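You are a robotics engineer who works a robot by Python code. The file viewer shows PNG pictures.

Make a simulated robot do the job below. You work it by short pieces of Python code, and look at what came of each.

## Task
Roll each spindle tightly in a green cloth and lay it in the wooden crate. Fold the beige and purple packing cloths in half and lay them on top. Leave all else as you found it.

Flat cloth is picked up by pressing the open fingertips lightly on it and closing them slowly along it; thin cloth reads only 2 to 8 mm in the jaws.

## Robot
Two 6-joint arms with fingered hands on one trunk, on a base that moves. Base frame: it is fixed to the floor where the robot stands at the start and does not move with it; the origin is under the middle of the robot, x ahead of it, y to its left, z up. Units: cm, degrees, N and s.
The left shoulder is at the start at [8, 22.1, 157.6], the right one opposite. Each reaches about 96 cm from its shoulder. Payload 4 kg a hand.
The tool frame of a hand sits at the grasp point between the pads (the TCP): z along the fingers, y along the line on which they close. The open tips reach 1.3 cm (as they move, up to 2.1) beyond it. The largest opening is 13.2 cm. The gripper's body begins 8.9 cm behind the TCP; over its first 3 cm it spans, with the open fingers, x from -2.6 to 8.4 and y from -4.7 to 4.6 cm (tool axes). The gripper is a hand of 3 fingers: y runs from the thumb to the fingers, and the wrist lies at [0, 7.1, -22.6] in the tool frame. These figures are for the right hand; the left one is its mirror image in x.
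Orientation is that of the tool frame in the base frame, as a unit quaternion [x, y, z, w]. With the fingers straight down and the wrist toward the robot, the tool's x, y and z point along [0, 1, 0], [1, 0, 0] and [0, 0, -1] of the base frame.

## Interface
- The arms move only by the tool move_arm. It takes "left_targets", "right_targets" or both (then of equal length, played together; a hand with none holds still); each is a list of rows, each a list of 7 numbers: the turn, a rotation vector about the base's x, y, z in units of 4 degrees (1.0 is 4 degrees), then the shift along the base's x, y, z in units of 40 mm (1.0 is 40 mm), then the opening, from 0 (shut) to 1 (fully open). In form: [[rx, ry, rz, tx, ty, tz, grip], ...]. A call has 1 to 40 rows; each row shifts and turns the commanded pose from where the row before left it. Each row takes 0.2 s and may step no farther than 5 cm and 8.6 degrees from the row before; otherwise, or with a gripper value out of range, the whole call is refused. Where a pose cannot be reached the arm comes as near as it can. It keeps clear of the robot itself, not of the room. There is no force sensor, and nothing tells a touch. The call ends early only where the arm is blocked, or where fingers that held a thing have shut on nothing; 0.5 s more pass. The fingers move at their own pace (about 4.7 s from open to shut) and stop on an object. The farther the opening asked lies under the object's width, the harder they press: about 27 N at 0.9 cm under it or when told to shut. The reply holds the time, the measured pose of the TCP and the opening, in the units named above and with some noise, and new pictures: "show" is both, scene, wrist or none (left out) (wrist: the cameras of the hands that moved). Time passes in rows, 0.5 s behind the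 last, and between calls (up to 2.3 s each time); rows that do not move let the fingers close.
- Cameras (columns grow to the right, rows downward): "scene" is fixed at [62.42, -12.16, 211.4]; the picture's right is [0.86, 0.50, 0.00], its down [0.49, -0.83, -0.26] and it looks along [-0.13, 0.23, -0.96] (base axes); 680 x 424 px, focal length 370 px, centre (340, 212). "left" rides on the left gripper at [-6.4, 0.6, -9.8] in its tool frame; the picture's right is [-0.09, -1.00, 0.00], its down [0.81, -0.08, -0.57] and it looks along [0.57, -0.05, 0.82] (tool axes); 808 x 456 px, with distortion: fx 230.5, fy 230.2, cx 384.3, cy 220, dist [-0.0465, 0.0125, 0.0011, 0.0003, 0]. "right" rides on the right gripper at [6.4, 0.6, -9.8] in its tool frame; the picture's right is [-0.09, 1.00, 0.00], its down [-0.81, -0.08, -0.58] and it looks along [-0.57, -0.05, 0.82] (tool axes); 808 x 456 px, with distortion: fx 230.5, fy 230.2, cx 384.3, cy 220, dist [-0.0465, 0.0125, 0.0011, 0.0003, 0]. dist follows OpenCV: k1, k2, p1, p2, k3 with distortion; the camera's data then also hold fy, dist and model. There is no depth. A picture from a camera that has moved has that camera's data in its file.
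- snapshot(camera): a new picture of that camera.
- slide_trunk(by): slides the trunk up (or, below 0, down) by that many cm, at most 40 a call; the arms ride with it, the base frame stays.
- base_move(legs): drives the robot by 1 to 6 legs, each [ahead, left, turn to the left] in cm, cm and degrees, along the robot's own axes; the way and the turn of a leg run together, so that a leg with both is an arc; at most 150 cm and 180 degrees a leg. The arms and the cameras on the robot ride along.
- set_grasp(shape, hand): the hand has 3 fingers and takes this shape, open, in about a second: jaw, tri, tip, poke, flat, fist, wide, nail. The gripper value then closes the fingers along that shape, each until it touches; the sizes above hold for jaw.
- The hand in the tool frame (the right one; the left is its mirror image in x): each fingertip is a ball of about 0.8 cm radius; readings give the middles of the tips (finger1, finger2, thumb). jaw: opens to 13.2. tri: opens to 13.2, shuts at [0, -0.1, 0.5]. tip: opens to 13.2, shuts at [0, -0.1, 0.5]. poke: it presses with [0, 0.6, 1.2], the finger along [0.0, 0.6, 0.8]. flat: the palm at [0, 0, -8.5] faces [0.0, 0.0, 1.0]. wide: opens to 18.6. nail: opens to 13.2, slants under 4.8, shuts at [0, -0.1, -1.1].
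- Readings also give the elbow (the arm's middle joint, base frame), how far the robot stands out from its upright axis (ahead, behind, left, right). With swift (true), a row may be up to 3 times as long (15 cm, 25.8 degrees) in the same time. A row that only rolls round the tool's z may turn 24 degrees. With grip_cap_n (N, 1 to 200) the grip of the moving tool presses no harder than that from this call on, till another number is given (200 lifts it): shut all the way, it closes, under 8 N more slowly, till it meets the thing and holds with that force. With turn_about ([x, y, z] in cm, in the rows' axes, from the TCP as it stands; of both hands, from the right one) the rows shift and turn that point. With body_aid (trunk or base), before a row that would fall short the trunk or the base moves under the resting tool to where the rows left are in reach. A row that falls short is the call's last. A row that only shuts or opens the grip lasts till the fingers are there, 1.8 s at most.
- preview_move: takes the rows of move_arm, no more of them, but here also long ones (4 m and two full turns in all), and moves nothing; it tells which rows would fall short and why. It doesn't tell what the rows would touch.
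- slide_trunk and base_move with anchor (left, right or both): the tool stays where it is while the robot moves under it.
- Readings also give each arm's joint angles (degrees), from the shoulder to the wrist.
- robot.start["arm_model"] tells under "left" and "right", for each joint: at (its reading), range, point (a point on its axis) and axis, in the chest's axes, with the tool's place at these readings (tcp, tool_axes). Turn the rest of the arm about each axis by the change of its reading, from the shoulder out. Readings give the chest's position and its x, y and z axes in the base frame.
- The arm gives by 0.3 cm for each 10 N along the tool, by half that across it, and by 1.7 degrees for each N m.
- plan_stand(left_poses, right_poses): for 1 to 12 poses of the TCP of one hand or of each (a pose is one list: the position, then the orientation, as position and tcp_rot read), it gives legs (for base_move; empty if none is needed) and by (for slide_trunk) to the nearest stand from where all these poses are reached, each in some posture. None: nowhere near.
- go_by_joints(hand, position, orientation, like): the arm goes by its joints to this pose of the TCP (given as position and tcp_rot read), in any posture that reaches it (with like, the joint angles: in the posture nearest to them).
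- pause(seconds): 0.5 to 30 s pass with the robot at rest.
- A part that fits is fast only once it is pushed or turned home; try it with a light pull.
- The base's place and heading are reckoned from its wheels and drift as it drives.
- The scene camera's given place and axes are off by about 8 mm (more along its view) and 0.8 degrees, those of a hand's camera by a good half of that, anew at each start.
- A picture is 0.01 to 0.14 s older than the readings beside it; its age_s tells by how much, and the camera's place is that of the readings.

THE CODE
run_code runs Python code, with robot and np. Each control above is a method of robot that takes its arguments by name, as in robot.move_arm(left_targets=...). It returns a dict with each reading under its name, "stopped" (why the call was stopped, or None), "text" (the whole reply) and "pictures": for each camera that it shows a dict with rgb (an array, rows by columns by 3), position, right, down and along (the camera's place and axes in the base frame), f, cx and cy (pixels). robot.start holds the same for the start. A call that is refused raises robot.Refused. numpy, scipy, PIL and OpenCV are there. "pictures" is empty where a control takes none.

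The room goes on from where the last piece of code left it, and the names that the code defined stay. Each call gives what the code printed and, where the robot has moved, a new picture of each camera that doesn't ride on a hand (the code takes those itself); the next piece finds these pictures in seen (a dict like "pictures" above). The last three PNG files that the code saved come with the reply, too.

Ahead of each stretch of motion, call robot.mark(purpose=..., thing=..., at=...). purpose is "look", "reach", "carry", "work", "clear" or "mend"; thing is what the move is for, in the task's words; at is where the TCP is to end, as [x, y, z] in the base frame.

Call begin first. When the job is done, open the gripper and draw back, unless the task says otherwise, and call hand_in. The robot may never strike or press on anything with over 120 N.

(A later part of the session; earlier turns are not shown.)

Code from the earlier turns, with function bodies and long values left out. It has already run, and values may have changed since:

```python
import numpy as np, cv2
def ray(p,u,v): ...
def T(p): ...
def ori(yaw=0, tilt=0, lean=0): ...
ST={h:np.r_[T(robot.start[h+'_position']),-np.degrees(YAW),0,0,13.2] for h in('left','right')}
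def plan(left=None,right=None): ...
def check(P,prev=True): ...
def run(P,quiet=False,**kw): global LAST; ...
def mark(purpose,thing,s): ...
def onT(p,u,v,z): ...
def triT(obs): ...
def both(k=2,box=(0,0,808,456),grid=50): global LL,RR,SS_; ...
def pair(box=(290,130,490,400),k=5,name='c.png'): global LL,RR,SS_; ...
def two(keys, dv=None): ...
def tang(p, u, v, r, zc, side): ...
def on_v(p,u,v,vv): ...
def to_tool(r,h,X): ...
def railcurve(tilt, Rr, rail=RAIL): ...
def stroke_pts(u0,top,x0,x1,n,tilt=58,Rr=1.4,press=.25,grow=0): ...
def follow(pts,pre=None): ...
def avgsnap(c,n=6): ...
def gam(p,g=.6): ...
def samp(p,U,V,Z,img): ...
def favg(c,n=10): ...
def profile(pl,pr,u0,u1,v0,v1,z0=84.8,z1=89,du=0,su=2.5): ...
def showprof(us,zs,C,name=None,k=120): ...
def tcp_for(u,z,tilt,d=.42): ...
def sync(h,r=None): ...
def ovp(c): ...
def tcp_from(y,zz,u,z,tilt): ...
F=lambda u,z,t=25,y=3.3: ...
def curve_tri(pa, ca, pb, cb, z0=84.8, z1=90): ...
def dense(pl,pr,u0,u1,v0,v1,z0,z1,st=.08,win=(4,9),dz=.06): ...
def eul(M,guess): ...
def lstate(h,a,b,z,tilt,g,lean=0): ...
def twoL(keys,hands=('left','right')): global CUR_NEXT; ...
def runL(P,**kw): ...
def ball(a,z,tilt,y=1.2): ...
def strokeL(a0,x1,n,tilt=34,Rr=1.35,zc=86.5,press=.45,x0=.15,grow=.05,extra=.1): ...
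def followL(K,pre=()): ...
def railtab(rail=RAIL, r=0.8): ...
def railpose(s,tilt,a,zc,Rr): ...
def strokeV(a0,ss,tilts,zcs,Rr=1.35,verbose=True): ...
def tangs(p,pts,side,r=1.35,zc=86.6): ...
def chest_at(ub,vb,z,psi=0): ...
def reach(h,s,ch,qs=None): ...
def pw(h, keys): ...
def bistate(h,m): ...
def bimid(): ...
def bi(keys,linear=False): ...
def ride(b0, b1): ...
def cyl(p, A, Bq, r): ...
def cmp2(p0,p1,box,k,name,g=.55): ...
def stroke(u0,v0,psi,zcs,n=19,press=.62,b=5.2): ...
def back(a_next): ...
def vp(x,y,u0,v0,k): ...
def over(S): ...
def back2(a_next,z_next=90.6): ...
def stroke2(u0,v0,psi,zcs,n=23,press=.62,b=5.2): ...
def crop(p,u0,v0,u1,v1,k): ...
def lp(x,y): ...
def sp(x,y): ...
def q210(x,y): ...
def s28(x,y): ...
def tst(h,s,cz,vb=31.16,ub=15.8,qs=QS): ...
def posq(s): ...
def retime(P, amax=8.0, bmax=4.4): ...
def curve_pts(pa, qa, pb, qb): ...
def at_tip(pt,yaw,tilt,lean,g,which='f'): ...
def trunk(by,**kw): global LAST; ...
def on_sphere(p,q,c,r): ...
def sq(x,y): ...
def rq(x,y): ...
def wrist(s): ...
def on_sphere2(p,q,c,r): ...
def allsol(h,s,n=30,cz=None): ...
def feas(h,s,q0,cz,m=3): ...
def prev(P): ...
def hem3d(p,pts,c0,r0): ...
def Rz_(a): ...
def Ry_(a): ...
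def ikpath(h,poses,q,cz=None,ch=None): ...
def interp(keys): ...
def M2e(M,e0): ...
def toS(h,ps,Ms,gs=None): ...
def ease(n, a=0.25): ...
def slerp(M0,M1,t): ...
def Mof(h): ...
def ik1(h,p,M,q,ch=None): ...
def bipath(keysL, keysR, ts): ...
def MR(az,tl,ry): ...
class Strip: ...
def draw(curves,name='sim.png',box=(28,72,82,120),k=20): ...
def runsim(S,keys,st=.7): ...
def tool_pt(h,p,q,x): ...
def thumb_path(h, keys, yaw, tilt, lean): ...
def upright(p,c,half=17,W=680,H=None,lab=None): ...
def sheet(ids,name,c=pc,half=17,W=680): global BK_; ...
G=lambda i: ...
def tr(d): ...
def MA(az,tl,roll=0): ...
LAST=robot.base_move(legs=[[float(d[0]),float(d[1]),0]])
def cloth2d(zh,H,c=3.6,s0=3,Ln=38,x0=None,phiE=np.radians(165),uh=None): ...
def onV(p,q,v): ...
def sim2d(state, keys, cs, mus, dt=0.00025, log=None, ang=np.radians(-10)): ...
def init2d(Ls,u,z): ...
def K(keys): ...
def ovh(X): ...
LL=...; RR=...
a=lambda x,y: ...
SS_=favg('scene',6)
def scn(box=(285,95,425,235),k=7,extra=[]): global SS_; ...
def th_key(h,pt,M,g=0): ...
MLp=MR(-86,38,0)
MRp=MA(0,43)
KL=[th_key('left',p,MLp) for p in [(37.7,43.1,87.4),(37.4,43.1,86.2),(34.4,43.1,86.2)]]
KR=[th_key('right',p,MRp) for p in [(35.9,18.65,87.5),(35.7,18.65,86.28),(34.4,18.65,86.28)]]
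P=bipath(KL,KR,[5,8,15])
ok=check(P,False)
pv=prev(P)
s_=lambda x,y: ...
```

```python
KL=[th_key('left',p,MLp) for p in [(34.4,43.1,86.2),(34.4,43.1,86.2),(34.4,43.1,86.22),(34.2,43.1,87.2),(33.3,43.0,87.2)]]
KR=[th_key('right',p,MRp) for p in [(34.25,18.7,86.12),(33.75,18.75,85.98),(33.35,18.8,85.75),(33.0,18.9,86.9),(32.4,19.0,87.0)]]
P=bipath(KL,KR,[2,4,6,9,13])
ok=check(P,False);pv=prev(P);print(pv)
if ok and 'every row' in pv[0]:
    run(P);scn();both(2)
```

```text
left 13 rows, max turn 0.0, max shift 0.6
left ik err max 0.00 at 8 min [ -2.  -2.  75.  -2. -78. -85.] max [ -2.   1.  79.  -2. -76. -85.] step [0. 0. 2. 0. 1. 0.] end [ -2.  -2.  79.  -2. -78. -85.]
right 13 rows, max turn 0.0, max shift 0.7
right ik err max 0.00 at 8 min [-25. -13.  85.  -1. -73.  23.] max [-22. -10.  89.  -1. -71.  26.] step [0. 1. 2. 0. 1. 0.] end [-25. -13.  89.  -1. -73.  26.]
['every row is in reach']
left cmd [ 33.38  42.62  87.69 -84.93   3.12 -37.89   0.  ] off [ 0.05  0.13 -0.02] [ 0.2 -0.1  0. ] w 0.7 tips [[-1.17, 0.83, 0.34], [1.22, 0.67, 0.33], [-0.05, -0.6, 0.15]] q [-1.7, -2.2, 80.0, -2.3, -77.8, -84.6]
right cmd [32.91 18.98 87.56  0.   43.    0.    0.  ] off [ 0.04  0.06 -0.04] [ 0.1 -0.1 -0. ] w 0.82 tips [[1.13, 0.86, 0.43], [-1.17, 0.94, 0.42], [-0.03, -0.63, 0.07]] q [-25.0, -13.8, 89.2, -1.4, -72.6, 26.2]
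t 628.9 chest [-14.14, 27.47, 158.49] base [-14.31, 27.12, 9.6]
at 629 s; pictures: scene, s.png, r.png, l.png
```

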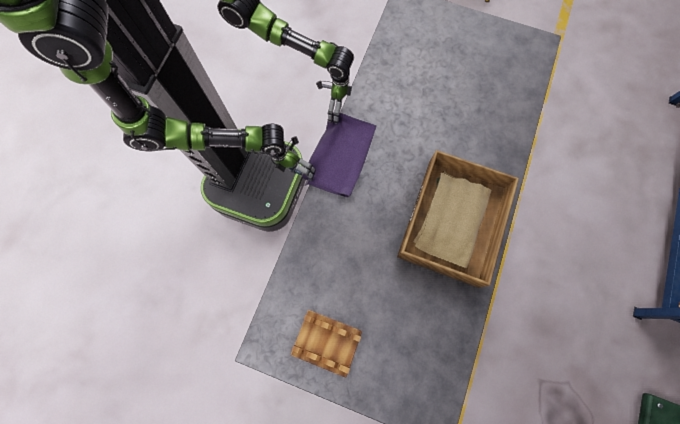

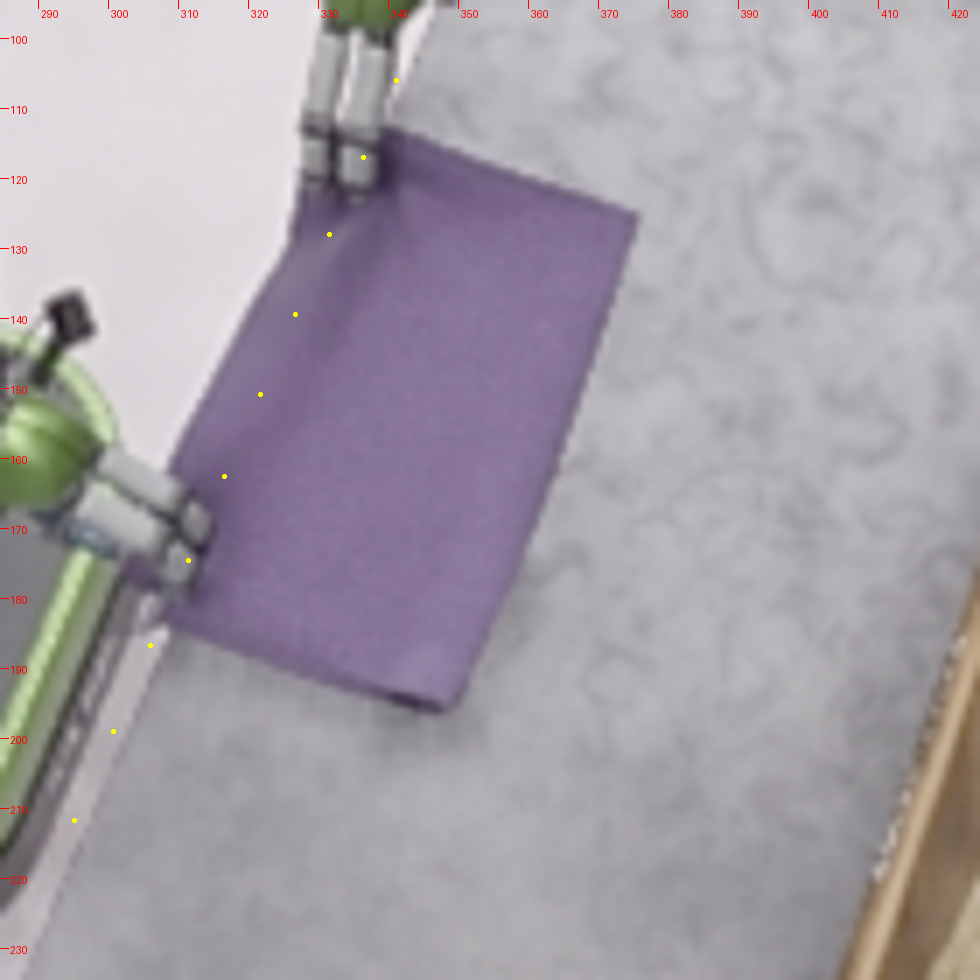

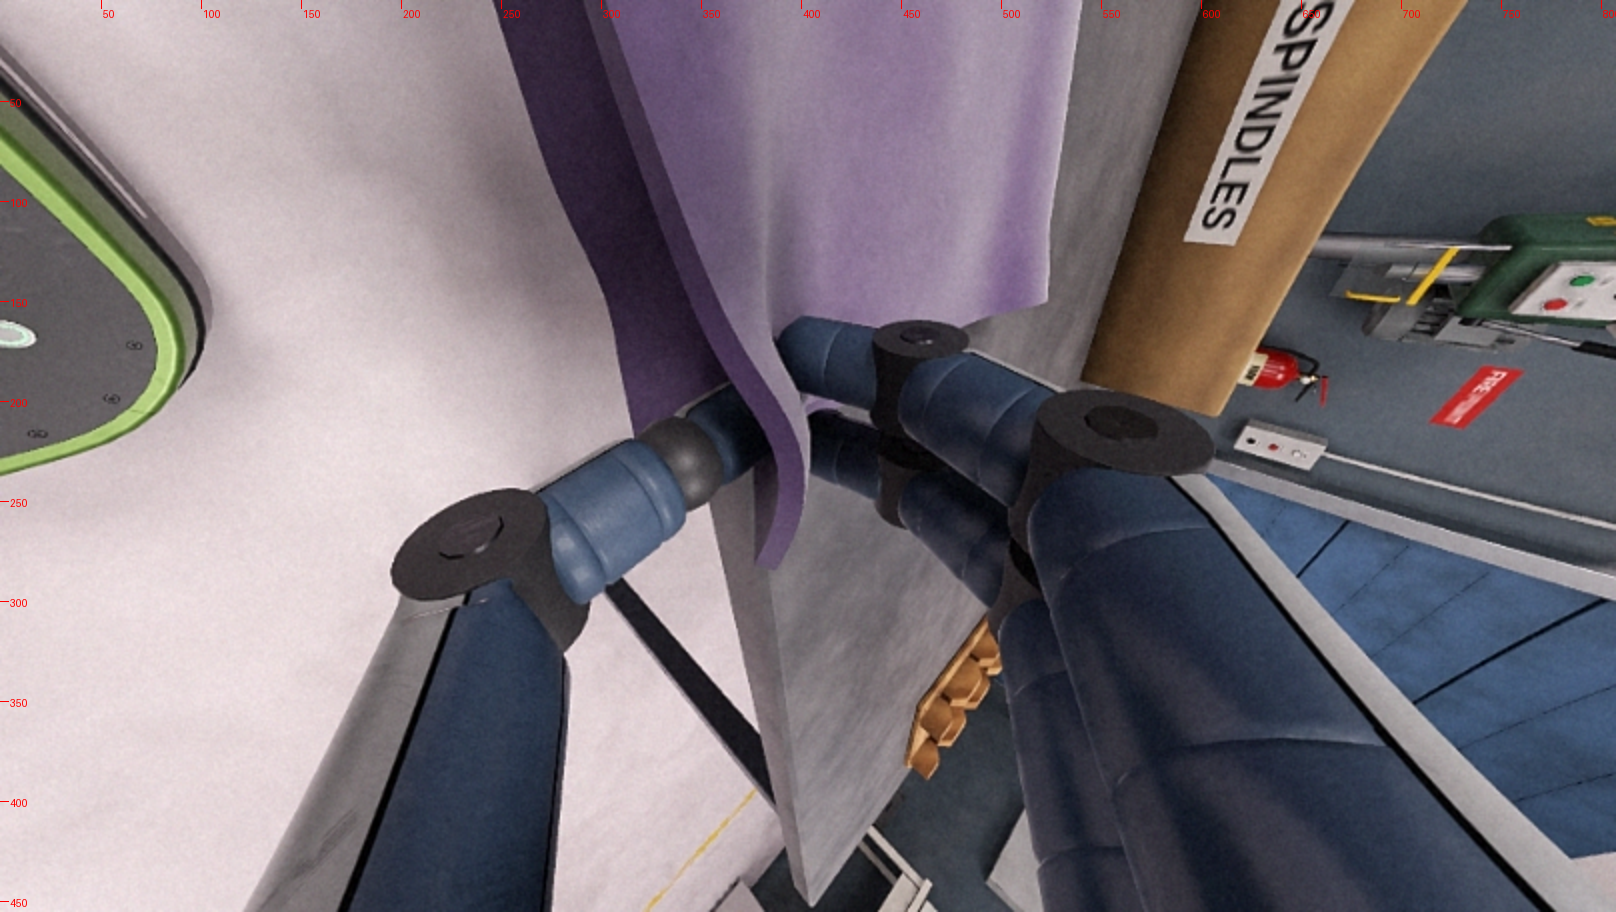

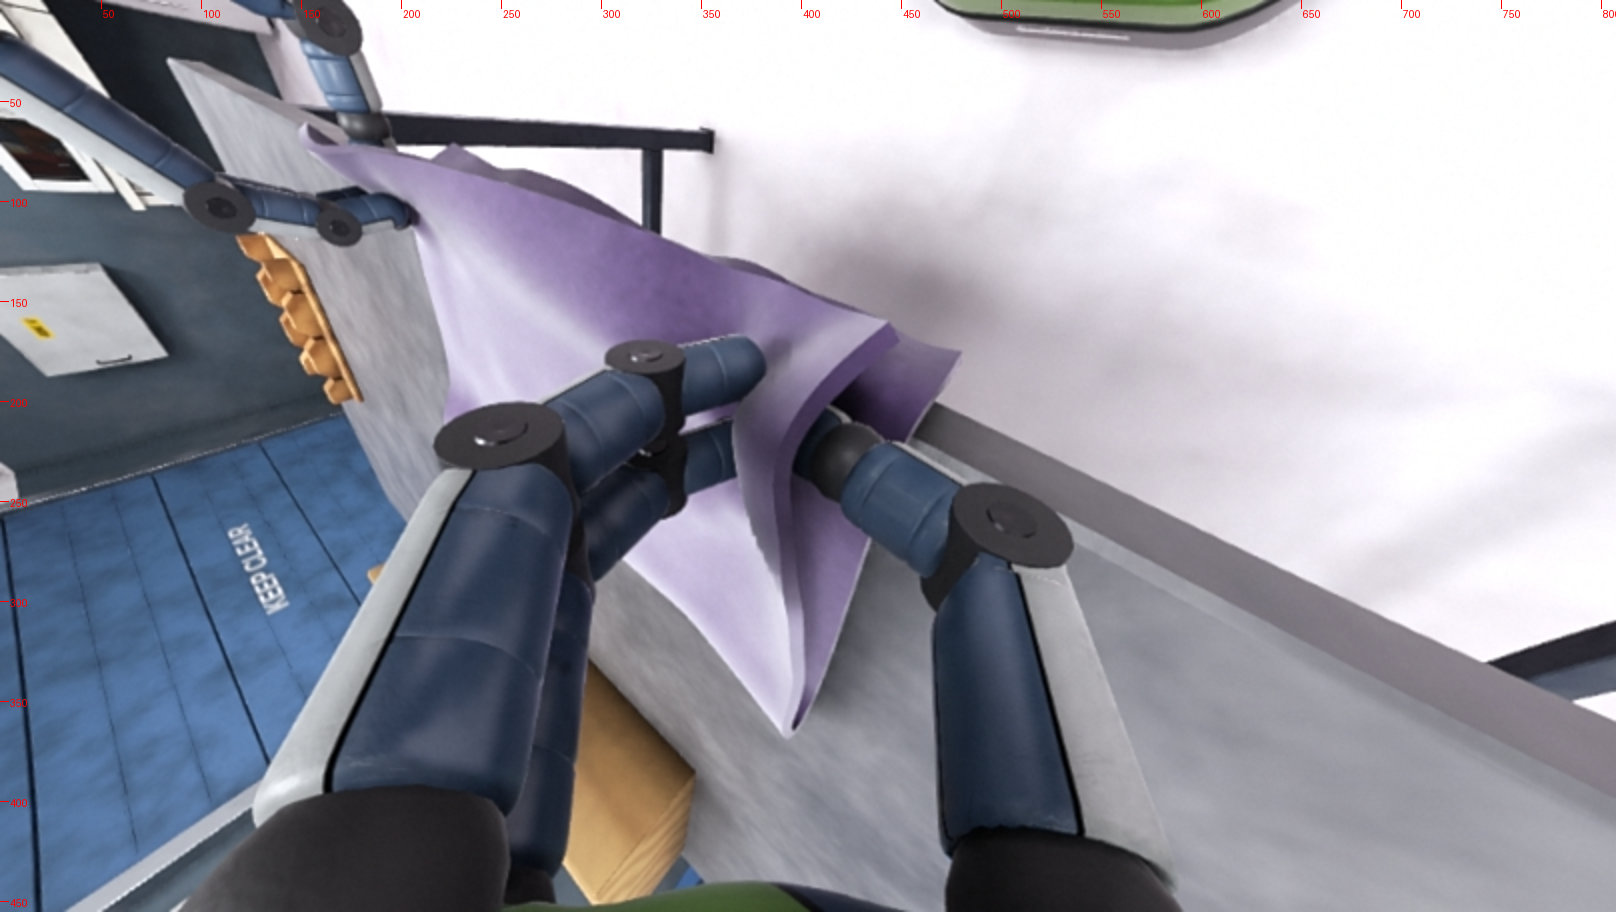

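```python
print('L corner',onV(LL,(480,176),45.6).round(2),onV(LL,(468,197),45.6).round(2),onV(LL,(454,219),45.7).round(2))
print('bottom edge tri');curve_pts(RR,[(249,0),(265,60),(285,110),(303,150),(310,185),(317,218)],LL,[(226,72),(240,82),(262,85),(290,96),(310,110),(350,128),(375,131)])
print('R corner',[onV(LL,(226,72),v).round(1) for v in (16.5,17,17.5)])
print('top hem');curve_pts(RR,[(370,195),(342,140),(318,70),(296,0)],LL,[(155,68),(185,73),(230,83),(280,100),(330,118),(380,138),(420,156)])
s_=lambda x,y:vp(x,y,285,95,7)
print('fold',onT(SS_,*s_(637,213),86.3).round(1),onT(SS_,*s_(450,712),86.5).round(1),'hem R',onT(SS_,*s_(172,622),85.5).round(1),onT(SS_,*s_(300,670),85.5).round(1),'hem L',onT(SS_,*s_(450,148),86).round(1))
```

```text
L corner [31.85 45.6  82.77] [32.91 45.6  83.55] [33.55 45.7  85.18]
bottom edge tri
[249   0] (array([30.97, 26.24, 84.02]), [0.08, 0.08]) 2.0
[265  60] (array([31.23, 24.71, 83.2 ]), [0.11, 0.11]) 2.0
[285 110] (array([31.82, 22.75, 81.87]), [0.0, 0.0]) 2.1
[303 150] (array([31.05, 21.51, 84.48]), [0.0, 0.0]) 0.3
[310 185] (array([31.09, 19.77, 84.06]), [0.0, 0.0]) 0.0
[317 218] (array([33.35, 13.85, 77.78]), [0.0, 0.0]) 1.9
R corner [array([31.5, 16.5, 82.8]), array([31.5, 17. , 83. ]), array([31.4, 17.5, 83.2])]
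top hem
[370 195] (array([30.84, 21.02, 88.9 ]), [0.0, 0.0]) 0.5
[342 140] (array([30.89, 22.46, 87.87]), [0.0, 0.0]) 1.1
[318  70] (array([30.86, 24.22, 87.36]), [0.0, 0.0]) 1.5
[296   0] (array([30.79, 25.65, 87.14]), [0.0, 0.0]) 1.7
fold [48.8 46.5 86.3] [49.5 16.8 86.5] hem R [34.4 16.4 85.5] [41.4 16.4 85.5] hem L [38.1 46.7 86. ]
at 629 s; pictures: none, as the robot has not moved
```

```python
def thk(pt,M,g): return (np.array(pt)-M@[0,-(g/2+.88),.4],M,g)
M70=MA(0,70)
e=ST['left'][3:6].copy()
A=thumb_path('left',[(4,[33.4,43.0,87.1],2.2),(4,[33.3,47.8,87.3],2.6)],*e)
keep=ST['left'].copy();ST['left']=A[-1].copy()
KL=[thk((30.5,49.5,87),MA(-62,42),3.6),thk((26.8,46.8,84.3),MA(-28,56),5.2),thk((27.5,42.7,80.8),M70,6.5)]
Bp=bipath(KL,None,[5,10,17])['left'];ST['left']=keep
P={'left':np.vstack([A,Bp[1:]])}
ok=check(P,False);pv=prev(P);print(pv)
for s in P['left'][::2]:
    M=ori(*s[3:6]);g=s[6];print(s[:3].round(1),round(g,1),'thumb',(s[:3]+M@[0,-(g/2+.88),.4]).round(1),'fing',(s[:3]+M@[1.2,g/2+.82,.5]).round(1))
```

```text
left 25 rows, max turn 8.8, max shift 1.8
left ik err max 0.00 at 24 min [-37. -26.  76. -32. -80. -91.] max [ 10.  -2.  93.  10. -32.  60.] step [ 8.  4.  3. 11.  7. 21.] end [-37. -22.  76. -32. -33.  60.]
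['every row is in reach']
[33.4 42.6 87.7] 0.0 thumb [33.3 43.1 86.8] fing [34.6 41.8 87.8]
[33.5 42.  88.3] 1.4 thumb [33.4 43.  87. ] fing [34.8 40.6 88.8]
[33.5 41.7 88.6] 2.2 thumb [33.4 43.  87.1] fing [34.8 40.  89.4]
[33.5 43.1 88.8] 2.5 thumb [33.4 44.5 87.2] fing [34.8 41.2 89.7]
[33.4 46.3 89. ] 2.6 thumb [33.3 47.8 87.3] fing [34.7 44.4 89.9]
[33.1 46.9 89. ] 2.8 thumb [32.9 48.4 87.3] fing [34.6 45.  90. ]
[32.2 47.8 89.1] 3.2 thumb [31.7 49.3 87.2] fing [34.  46.1 90.3]
[31.  47.9 89.1] 3.8 thumb [30.1 49.4 86.9] fing [33.2 46.6 90.6]
[29.1 47.1 88.3] 4.5 thumb [27.9 48.3 85.6] fing [31.7 46.4 90.4]
[28.2 45.9 87.3] 5.3 thumb [26.8 46.6 84.2] fing [30.8 45.9 89.9]
[28.2 44.8 86.4] 5.7 thumb [26.9 45.3 83. ] fing [30.7 45.3 89.4]
[28.3 43.7 85.5] 6.1 thumb [27.1 43.9 81.8] fing [30.5 44.6 88.9]
[28.5 42.9 84.9] 6.4 thumb [27.4 42.9 81. ] fing [30.4 44.  88.5]
at 629 s; pictures: scene
```

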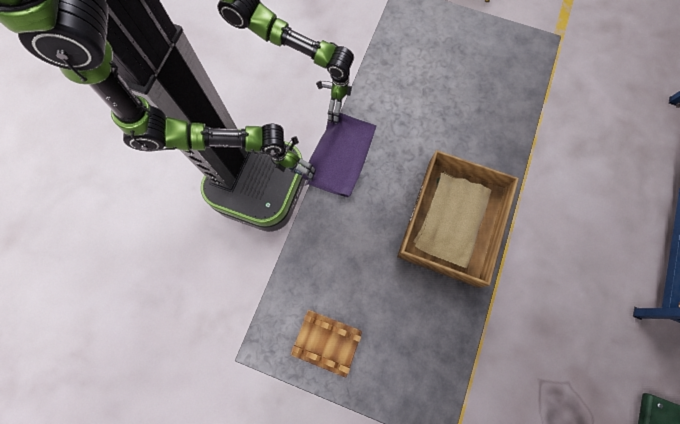

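```python
keep=ST['left'].copy();ST['left']=A[-1].copy()
Bp=bipath(KL,None,[5,11,18])['left'];ST['left']=keep
P={'left':np.vstack([A,Bp[1:]])}
ok=check(P,False);pv=prev(P);print(pv)
if ok and 'every row' in pv[0]:
    mark('reach','purple packing cloth: both layers at the left corner',[32.9,42.6,86.3])
    run(P,grip_cap_n=20);scn();both(2)
```

```text
left 26 rows, max turn 7.3, max shift 1.8
left ik err max 0.00 at 25 min [-37. -26.  76. -32. -80. -91.] max [ 10.  -2.  93.  10. -32.  60.] step [ 8.  3.  3. 11.  6. 21.] end [-37. -22.  76. -32. -33.  60.]
['every row is in reach']
left cmd [28.54 42.7  84.82 -0.   70.   -0.    6.5 ] off [ 0.01  0.14 -0.05] [-0.1 -0.  -0.1] w 6.4 tips [[-1.22, 4.02, 0.53], [1.21, 3.95, 0.51], [-0.02, -4.04, 0.37]] q [-36.5, -22.2, 76.2, -32.3, -33.0, 59.7]
right cmd [32.91 18.98 87.56  0.   43.    0.    0.  ] off [ 0.01  0.04 -0.07] [ 0.1 -0.1 -0. ] w 0.82 tips [[1.13, 0.86, 0.43], [-1.17, 0.94, 0.42], [-0.03, -0.63, 0.07]] q [-24.9, -13.7, 89.0, -1.4, -72.5, 26.1]
t 634.7 chest [-14.25, 27.46, 158.49] base [-14.31, 27.12, 9.6]
at 635 s; pictures: scene, s.png, r.png, l.png
```

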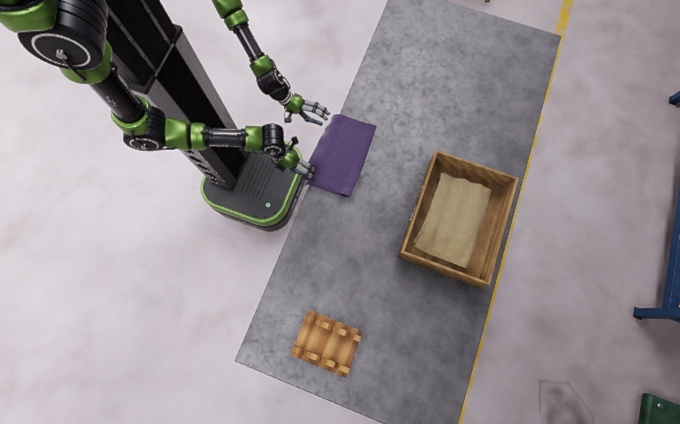

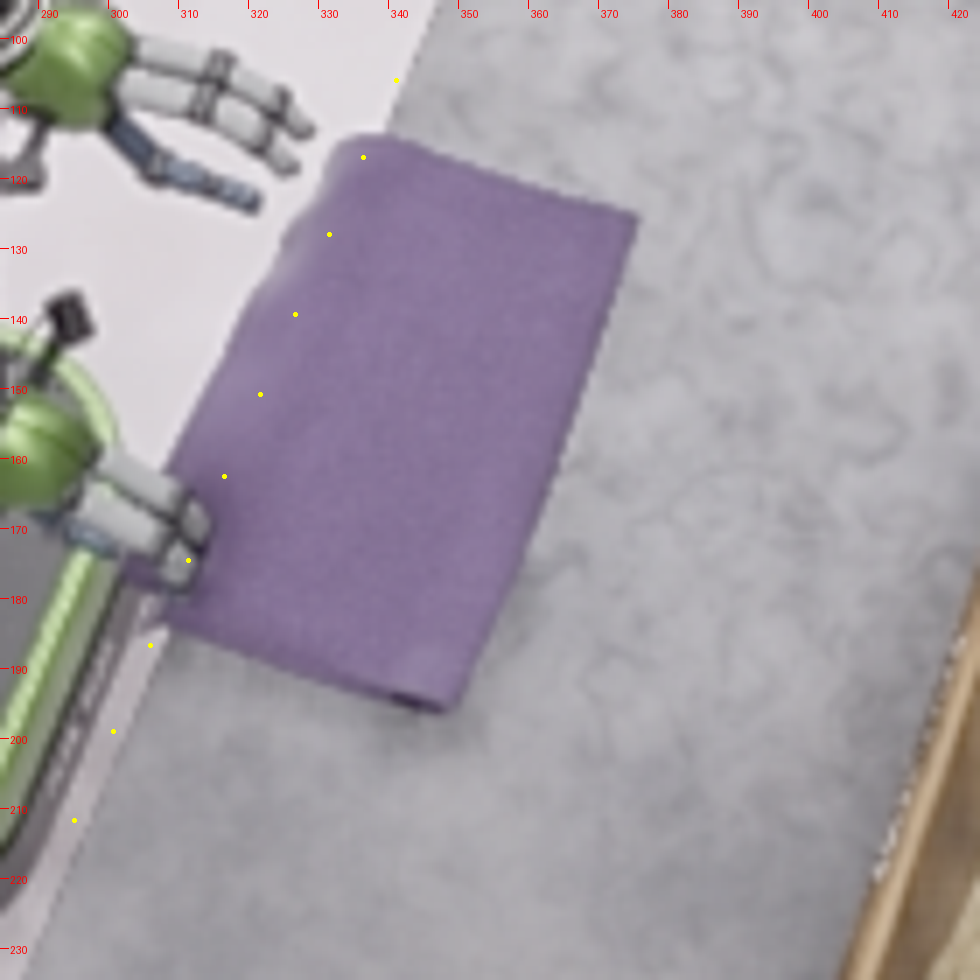

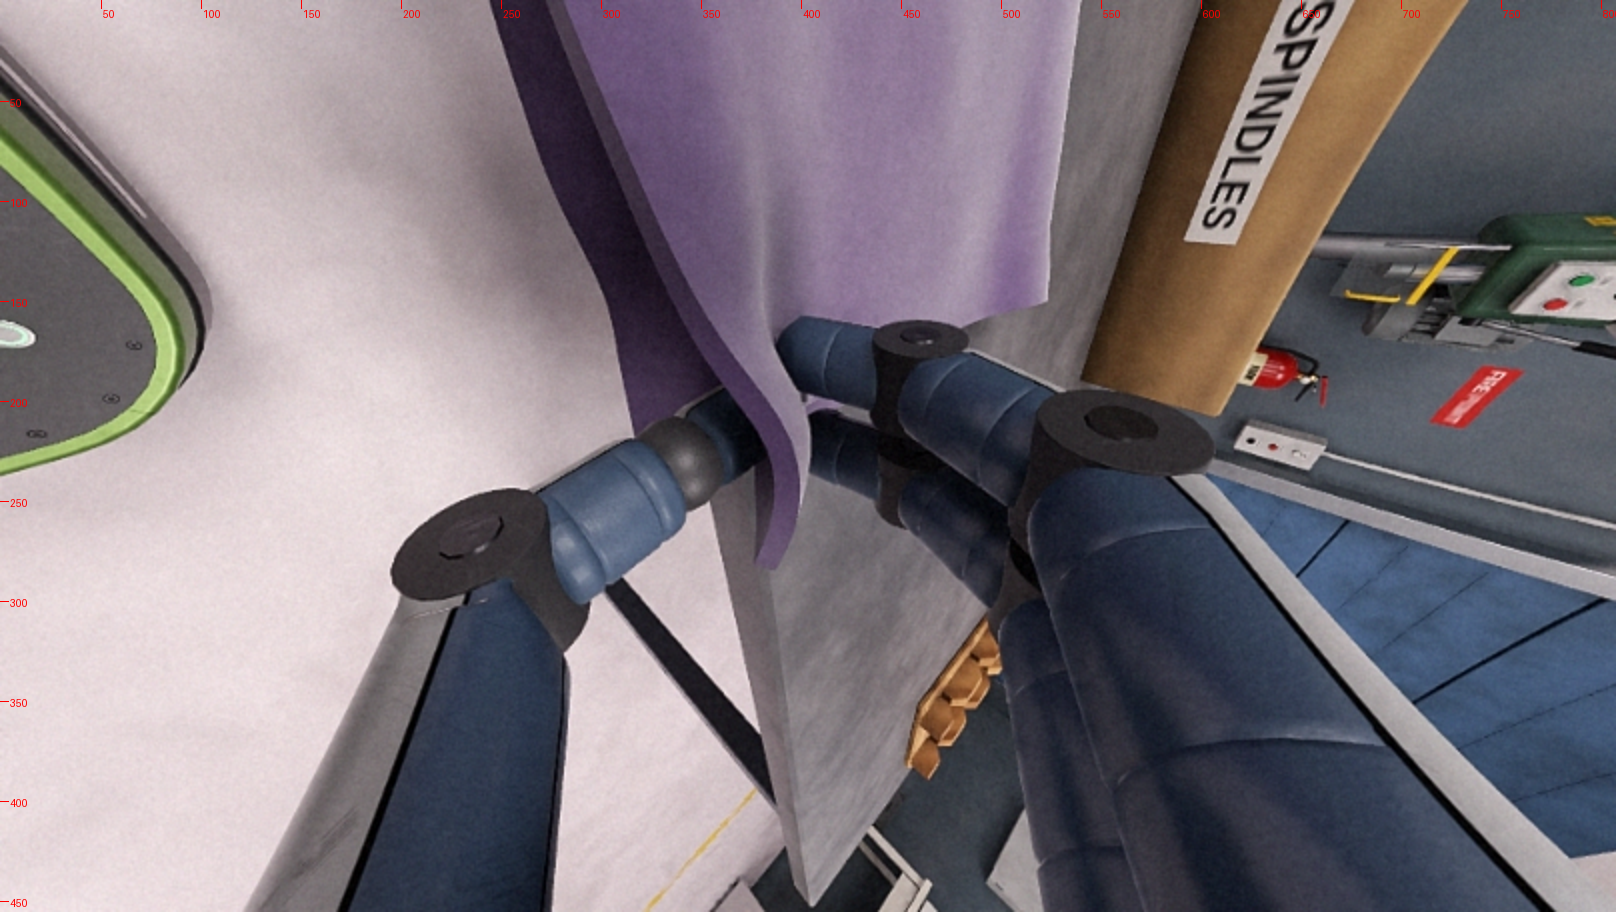

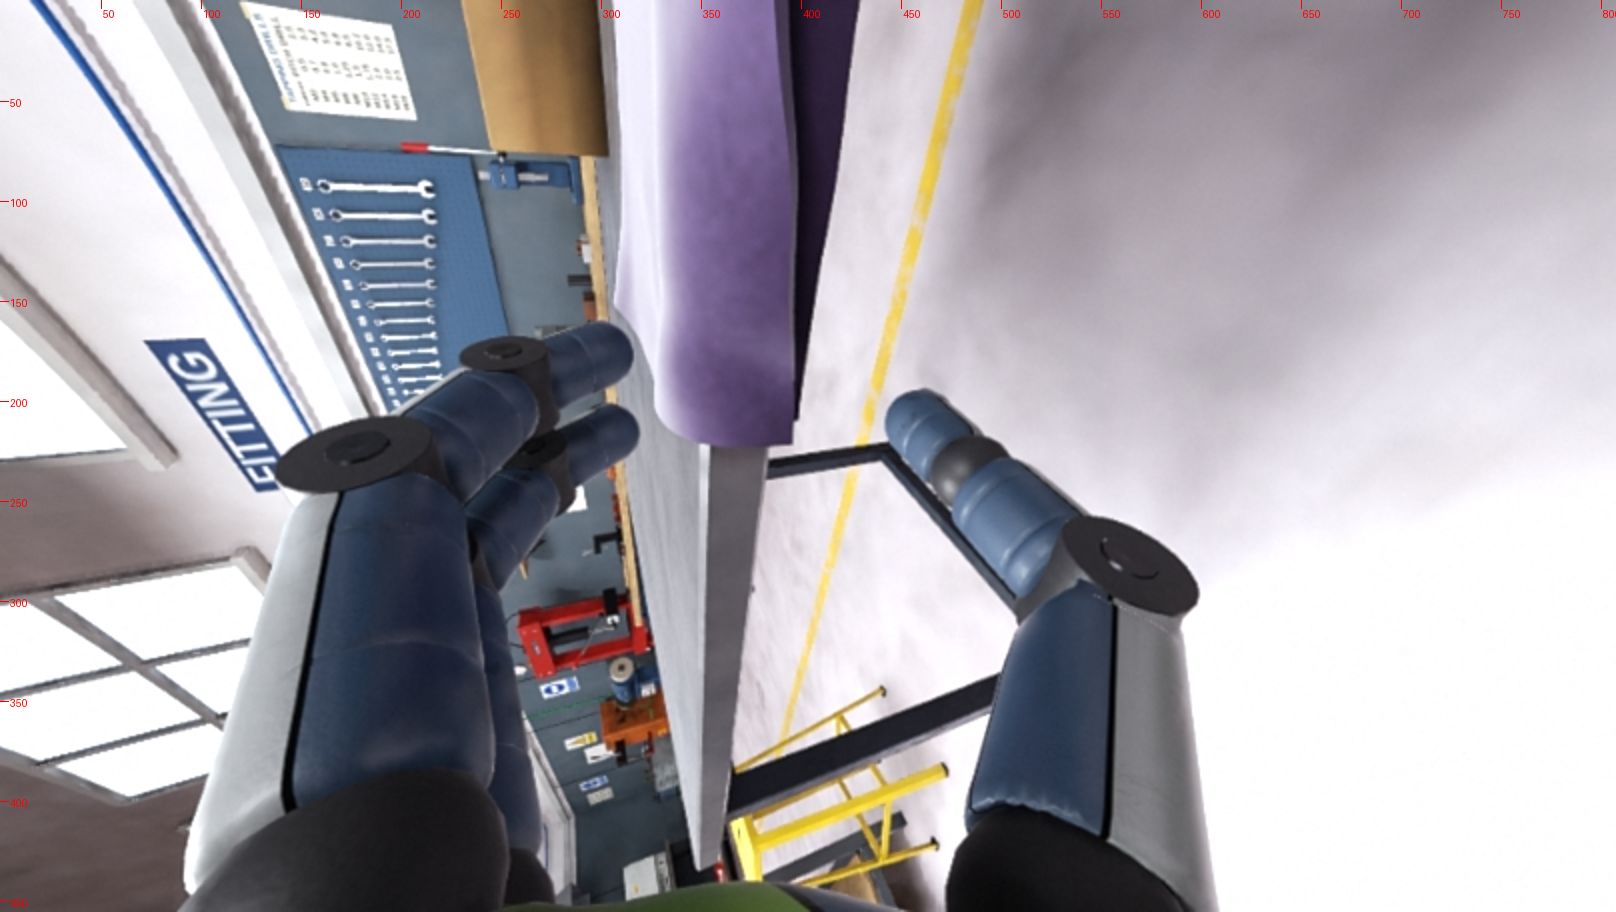

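```python
def onU(p,q,u):
    o,d=ray(p,*q);o=T(o);d=T(d);return o+d*(u-o[0])/d[0]
for u in (31.3,32,32.7): print(u,[onU(LL,q,u).round(1).tolist() for q in [(395,221),(399,209),(407,150),(418,90)]])
print('side face',onU(LL,(354,230),33.7).round(1),onU(LL,(382,230),33.7).round(1))
```

```text
31.3 [[31.3, 45.7, 82.3], [31.3, 44.8, 82.1], [31.3, 40.7, 82.2], [31.3, 37.6, 82.1]]
32 [[32.0, 46.3, 81.9], [32.0, 45.2, 81.8], [32.0, 41.0, 81.8], [32.0, 37.7, 81.7]]
32.7 [[32.7, 46.8, 81.6], [32.7, 45.7, 81.4], [32.7, 41.2, 81.5], [32.7, 37.7, 81.4]]
side face [33.7 47.9 84.5] [33.7 48.3 82.1]
at 635 s; pictures: none, as the robot has not moved
```

```python
P={'left':thumb_path('left',[(3,[30.3,42.7,80.0],6.5),(3,[33.2,42.7,80.2],6.5),(2,[33.0,42.7,81.2],6.5),(2,[32.3,42.7,82.4],6.0),(2,[32.0,42.7,83.8],5.2),(3,[32.8,42.7,85.3],4.0)],0,76,0)}
ok=check(P,False);pv=prev(P);print(pv)
if ok and 'every row' in pv[0]:
    run(P);pair((250,90,520,330),3)
```

```text
left 15 rows, max turn 2.9, max shift 1.2
left ik err max 0.00 at 14 min [-36. -22.  65. -48. -33.  56.] max [-29. -14.  78. -32. -24.  73.] step [2. 2. 4. 7. 3. 7.] end [-30. -20.  78. -35. -30.  56.]
['every row is in reach']
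left cmd [33.11 42.7  88.19  0.   76.    0.    4.  ] off [-0.03  0.18 -0.07] [ 0.2  0.2 -0.1] w 3.94 tips [[-1.23, 2.79, 0.48], [1.2, 2.74, 0.47], [-0.04, -2.84, 0.42]] q [-30.5, -20.3, 78.1, -35.1, -30.5, 55.9]
right cmd [32.91 18.98 87.56  0.   43.    0.    0.  ] off [ 0.03  0.04 -0.07] [ 0.1 -0.1 -0. ] w 0.82 tips [[1.13, 0.86, 0.43], [-1.17, 0.94, 0.42], [-0.03, -0.63, 0.07]] q [-24.9, -13.7, 89.0, -1.4, -72.5, 26.1]
t 638.2 chest [-14.22, 27.45, 158.49] base [-14.31, 27.12, 9.6]
at 638 s; pictures: scene, c.png
```

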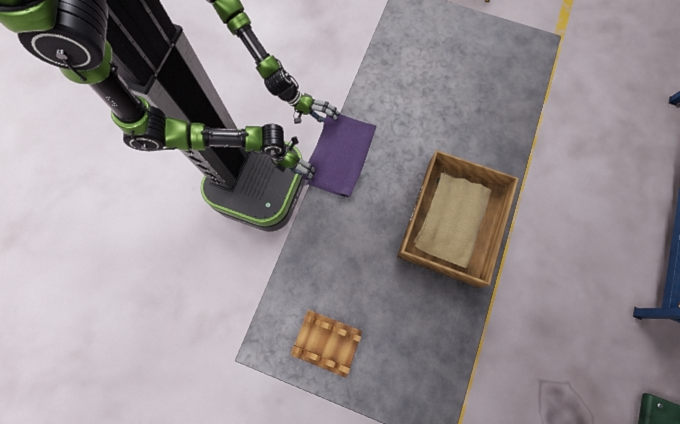

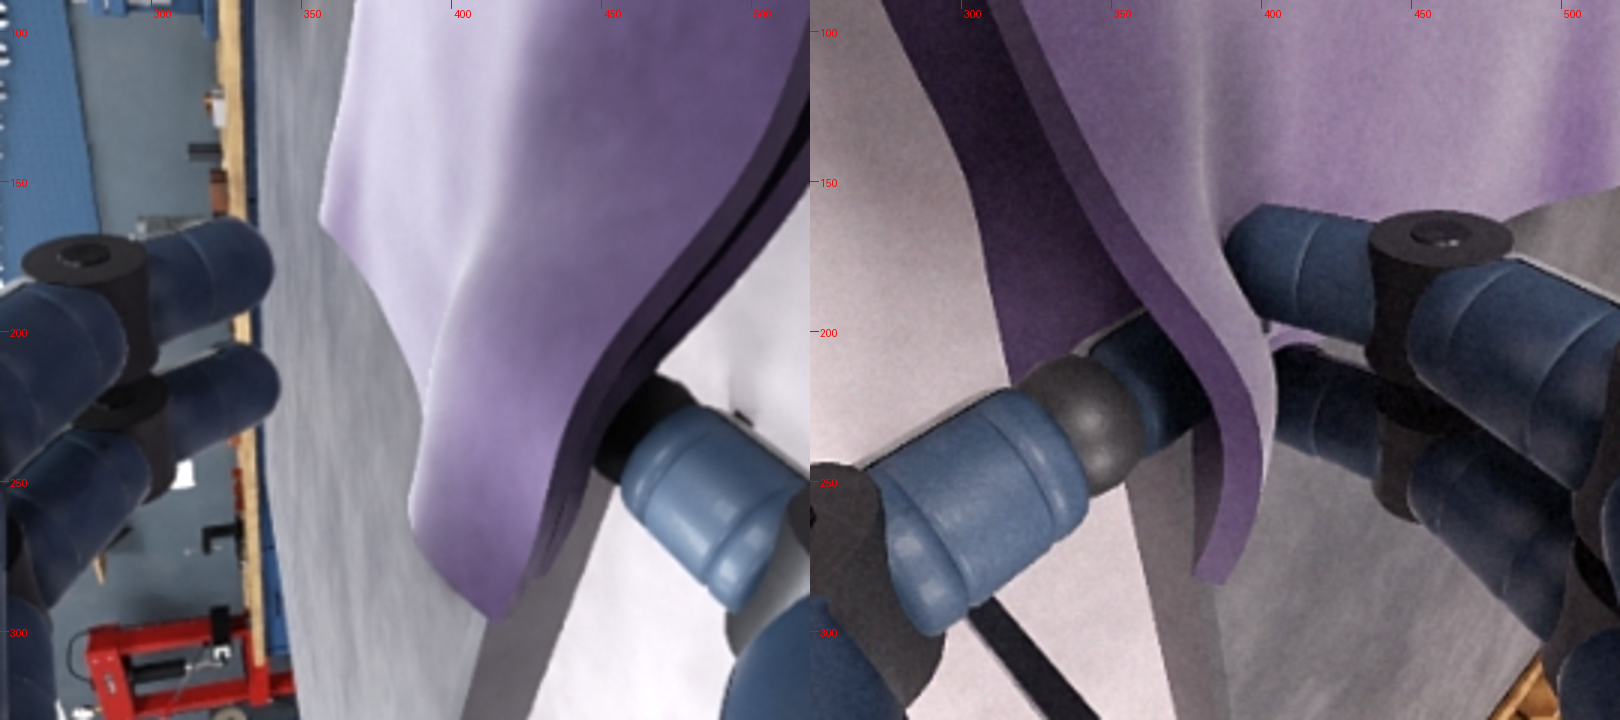

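```python
AL=thumb_path('left',[(8,[32.85,42.7,85.45],0.0),(2,[32.85,42.7,85.45],0.0)],0,76,0)
e=ST['right'][3:6].copy()
A=thumb_path('right',[(4,[32.4,19.0,86.8],2.3),(3,[29.3,19.1,85.8],3.4)],*e)
keep=ST['right'].copy();ST['right']=A[-1].copy()
Bp=bipath(None,[thk((27,19.5,83.5),MA(0,58),5.0),thk((27.8,19.8,80.4),MA(0,76),6.5)],[4,9])['right'];ST['right']=keep
AR=np.vstack([np.repeat(keep[None],8,0),A,Bp[1:]])
P=plan(AL,AR)
ok=check(P,False);pv=prev(P);print(pv)
if ok and all('every row' in x for x in pv):
    mark('reach','purple packing cloth: both layers at the right corner',[32.9,19.8,86.3])
    run(P,grip_cap_n=20);scn();pair((250,60,520,330),3)
```

```text
left 24 rows, max turn 0.0, max shift 0.4
left ik err max 0.00 at 5 min [-31. -20.  73. -39. -30.  56.] max [-30. -18.  78. -35. -28.  61.] step [0. 0. 1. 1. 1. 1.] end [-31. -18.  73. -39. -28.  61.]
right 24 rows, max turn 4.9, max shift 1.4
right ik err max 0.00 at 23 min [-50. -21.  68. -50. -74.  25.] max [-24. -13.  91.  -1. -37.  89.] step [ 4.  2.  5. 10.  7. 12.] end [-50. -18.  68. -50. -37.  89.]
['every row is in reach']
left cmd [32.67 42.7  86.4   0.   76.    0.    0.  ] off [-0.2   0.15 -0.06] [ 0.2  0.3 -0. ] w 0.0 tips [[-1.22, 0.68, 0.62], [1.23, 0.76, 0.58], [0.04, -1.0, 0.46]] q [-31.5, -18.9, 73.3, -39.3, -28.3, 61.4]
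right cmd [28.41 19.8  84.5   0.   76.    0.    6.5 ] off [ 0.07  0.   -0.05] [-0.1  0.1 -0.3] w 6.4 tips [[1.2, 4.02, 0.41], [-1.13, 4.04, 0.46], [0.03, -4.06, 0.41]] q [-50.8, -17.7, 67.8, -50.0, -37.1, 89.3]
t 645.0 chest [-14.33, 27.43, 158.49] base [-14.31, 27.12, 9.6]
at 645 s; pictures: scene, s.png, c.png
```

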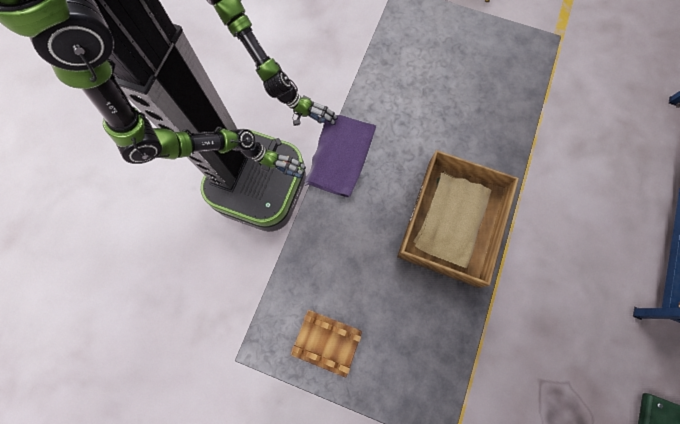

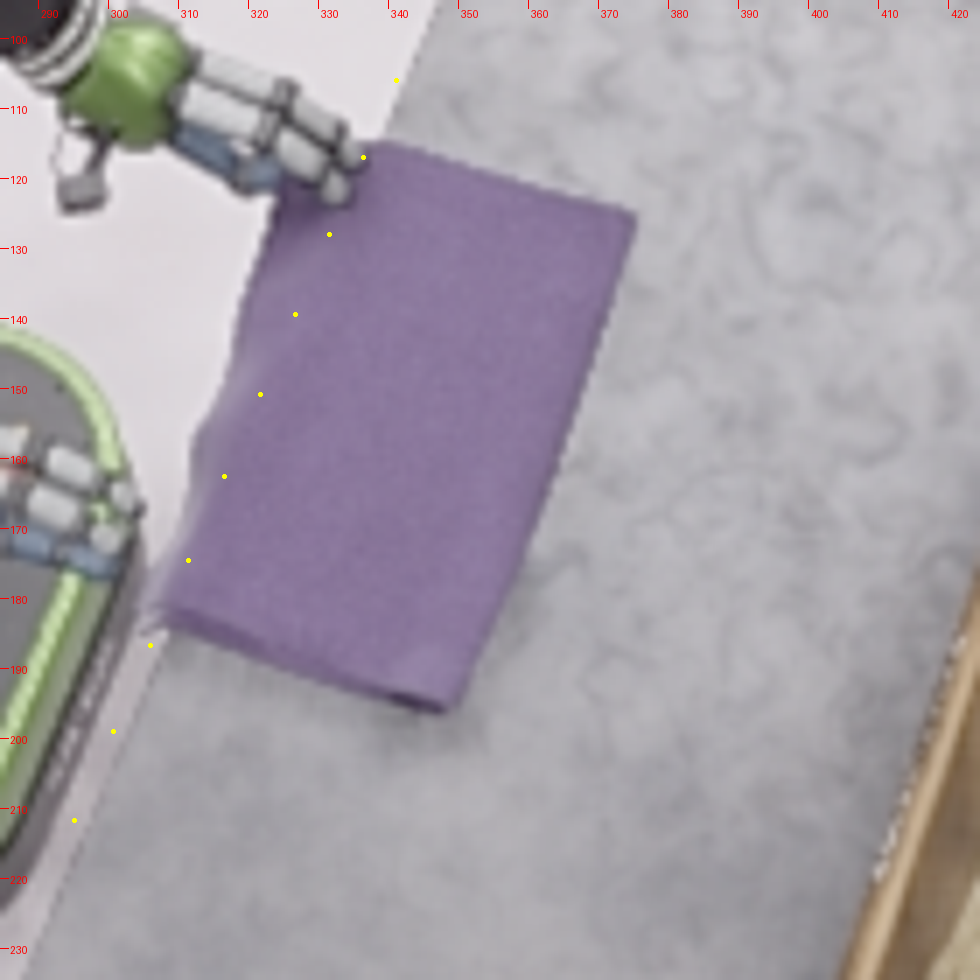

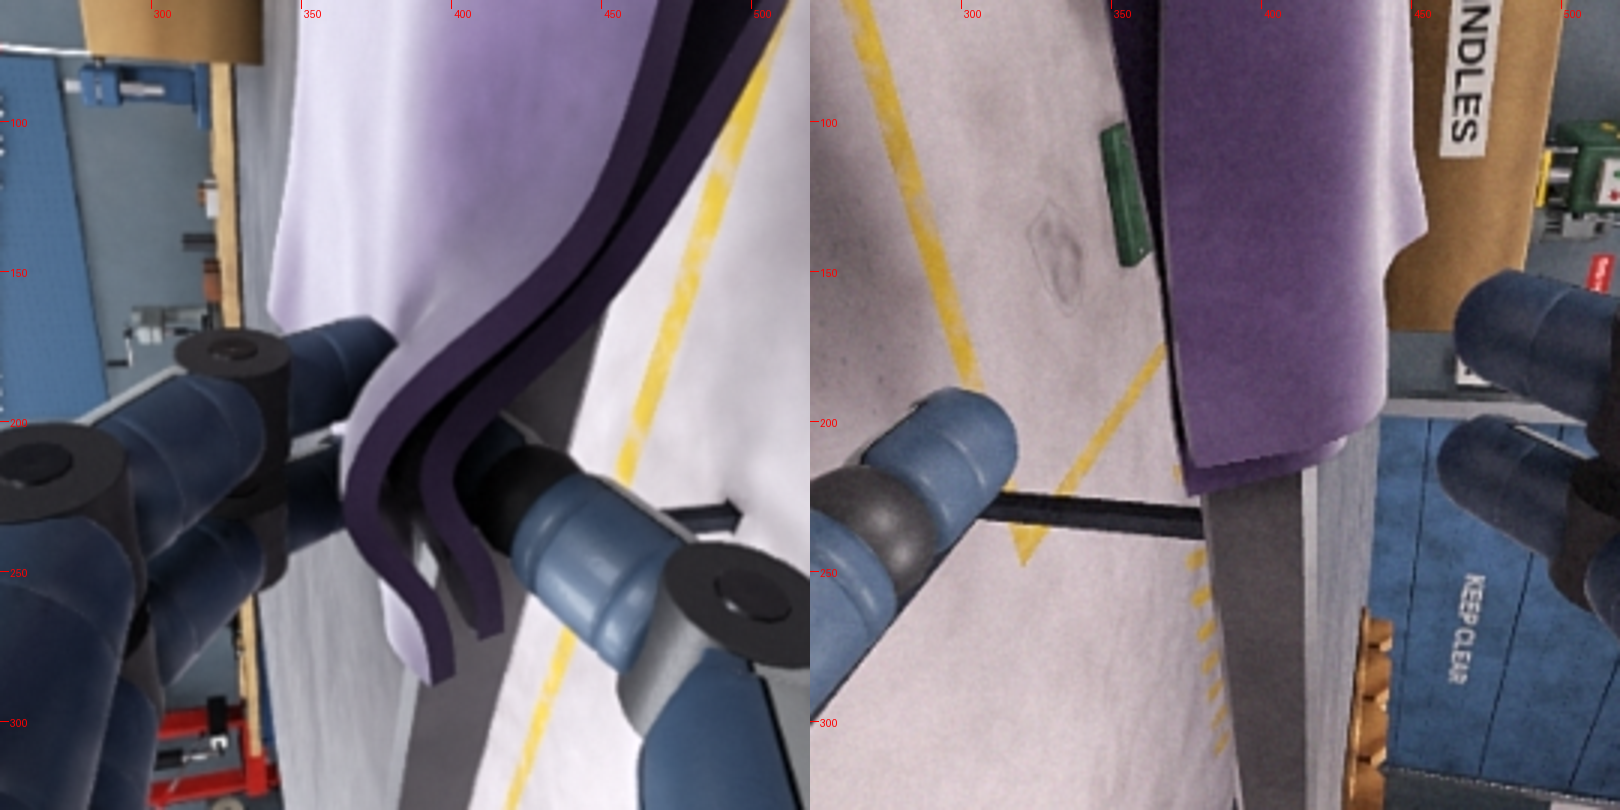

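```python
for u in (31.7,32.3): print(u,[onU(RR,q,u).round(1).tolist() for q in [(378,215),(375,224),(366,160),(356,100)]])
zt=min(onU(RR,q,32.3)[2] for q in [(375,224),(366,160)]);print(zt)
if zt>81.1:
    P={'right':thumb_path('right',[(2,[30.3,19.9,80.0],6.5),(3,[33.2,19.9,80.1],6.5),(2,[33.0,19.9,81.2],6.5),(2,[32.3,19.9,82.4],6.0),(2,[32.0,19.9,83.8],5.2),(3,[32.7,19.9,85.4],4.0)],0,76,0)}
    ok=check(P,False);pv=prev(P);print(pv)
    if ok and 'every row' in pv[0]:
        run(P);pair((250,90,520,330),3)
```

```text
31.7 [[31.7, 17.0, 82.7], [31.7, 16.3, 82.4], [31.7, 20.6, 82.4], [31.7, 23.6, 82.3]]
32.3 [[32.3, 16.6, 82.4], [32.3, 15.8, 82.2], [32.3, 20.4, 82.1], [32.3, 23.5, 82.0]]
82.13154742134327
right 14 rows, max turn 0.0, max shift 1.3
right ik err max 0.00 at 8 min [-50. -18.  63. -50. -37.  68.] max [-38. -12.  76. -40. -30.  88.] step [3. 2. 2. 2. 2. 3.] end [-40. -18.  76. -40. -37.  68.]
['every row is in reach']
left cmd [32.67 42.7  86.4   0.   76.    0.    0.  ] off [-0.2   0.14 -0.06] [ 0.2  0.3 -0. ] w 0.0 tips [[-1.22, 0.68, 0.62], [1.23, 0.76, 0.58], [0.04, -1.0, 0.46]] q [-31.5, -18.9, 73.3, -39.3, -28.3, 61.4]
right cmd [33.01 19.9  88.29  0.   76.    0.    4.  ] off [-0.02  0.01 -0.07] [-0.   0.  -0.1] w 3.86 tips [[1.15, 2.75, 0.51], [-1.2, 2.86, 0.58], [-0.02, -2.92, 0.36]] q [-40.4, -18.0, 76.5, -40.3, -37.0, 69.5]
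t 648.4 chest [-14.32, 27.43, 158.49] base [-14.31, 27.12, 9.6]
at 648 s; pictures: scene, c.png
```

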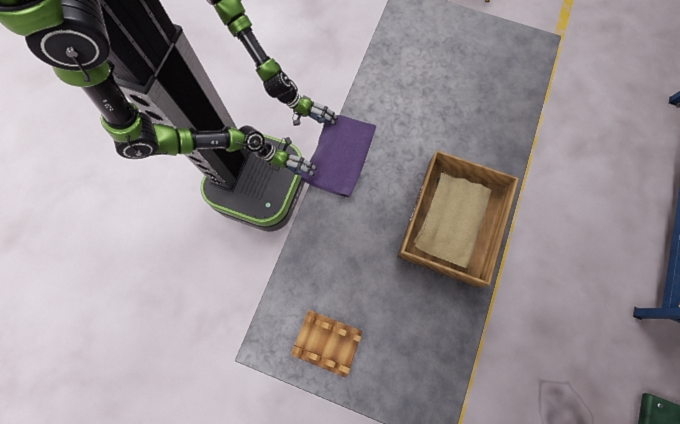

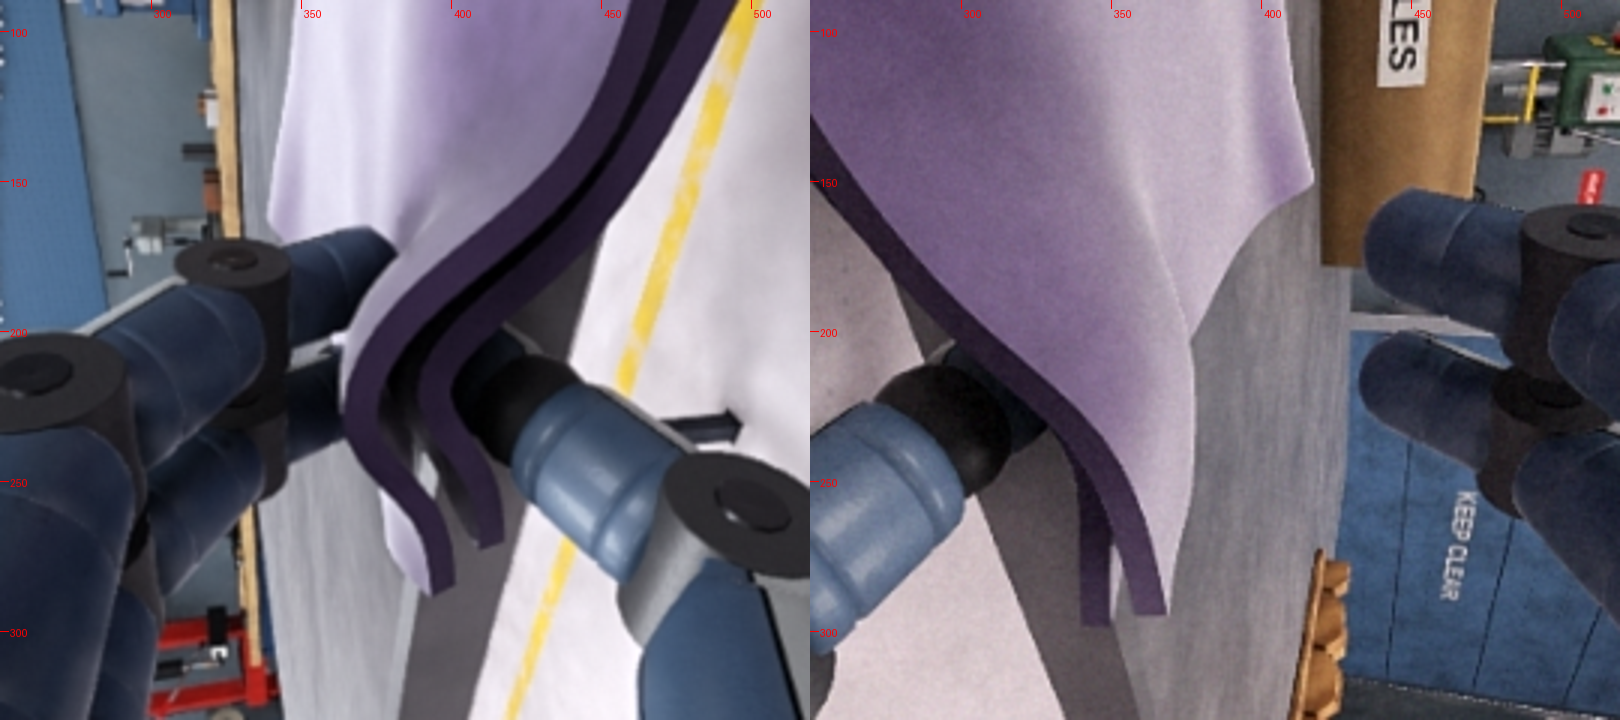

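```python
P={'right':thumb_path('right',[(8,[32.85,19.9,85.7],0.0),(2,[32.85,19.9,85.7],0.0)],0,76,0)}
run(P,grip_cap_n=20);pair((250,90,520,330),3)
scn((400,140,530,300),6)
s_=lambda x,y:vp(x,y,400,140,6)
```

```text
left cmd [32.67 42.7  86.4   0.   76.    0.    0.  ] off [-0.2   0.14 -0.06] [ 0.2  0.3 -0. ] w 0.0 tips [[-1.22, 0.68, 0.62], [1.23, 0.76, 0.58], [0.04, -1.0, 0.46]] q [-31.5, -18.9, 73.3, -39.3, -28.3, 61.4]
right cmd [32.67 19.9  86.65  0.   76.    0.    0.  ] off [ 0.   -0.01 -0.06] [-0.   0.  -0.1] w 0.7 tips [[1.26, 0.74, 0.48], [-1.18, 0.74, 0.42], [0.0, -1.0, 0.23]] q [-41.0, -16.5, 71.9, -43.4, -35.1, 73.8]
t 651.0 chest [-14.32, 27.44, 158.49] base [-14.31, 27.12, 9.6]
at 651 s; pictures: scene, c.png, s.png
```

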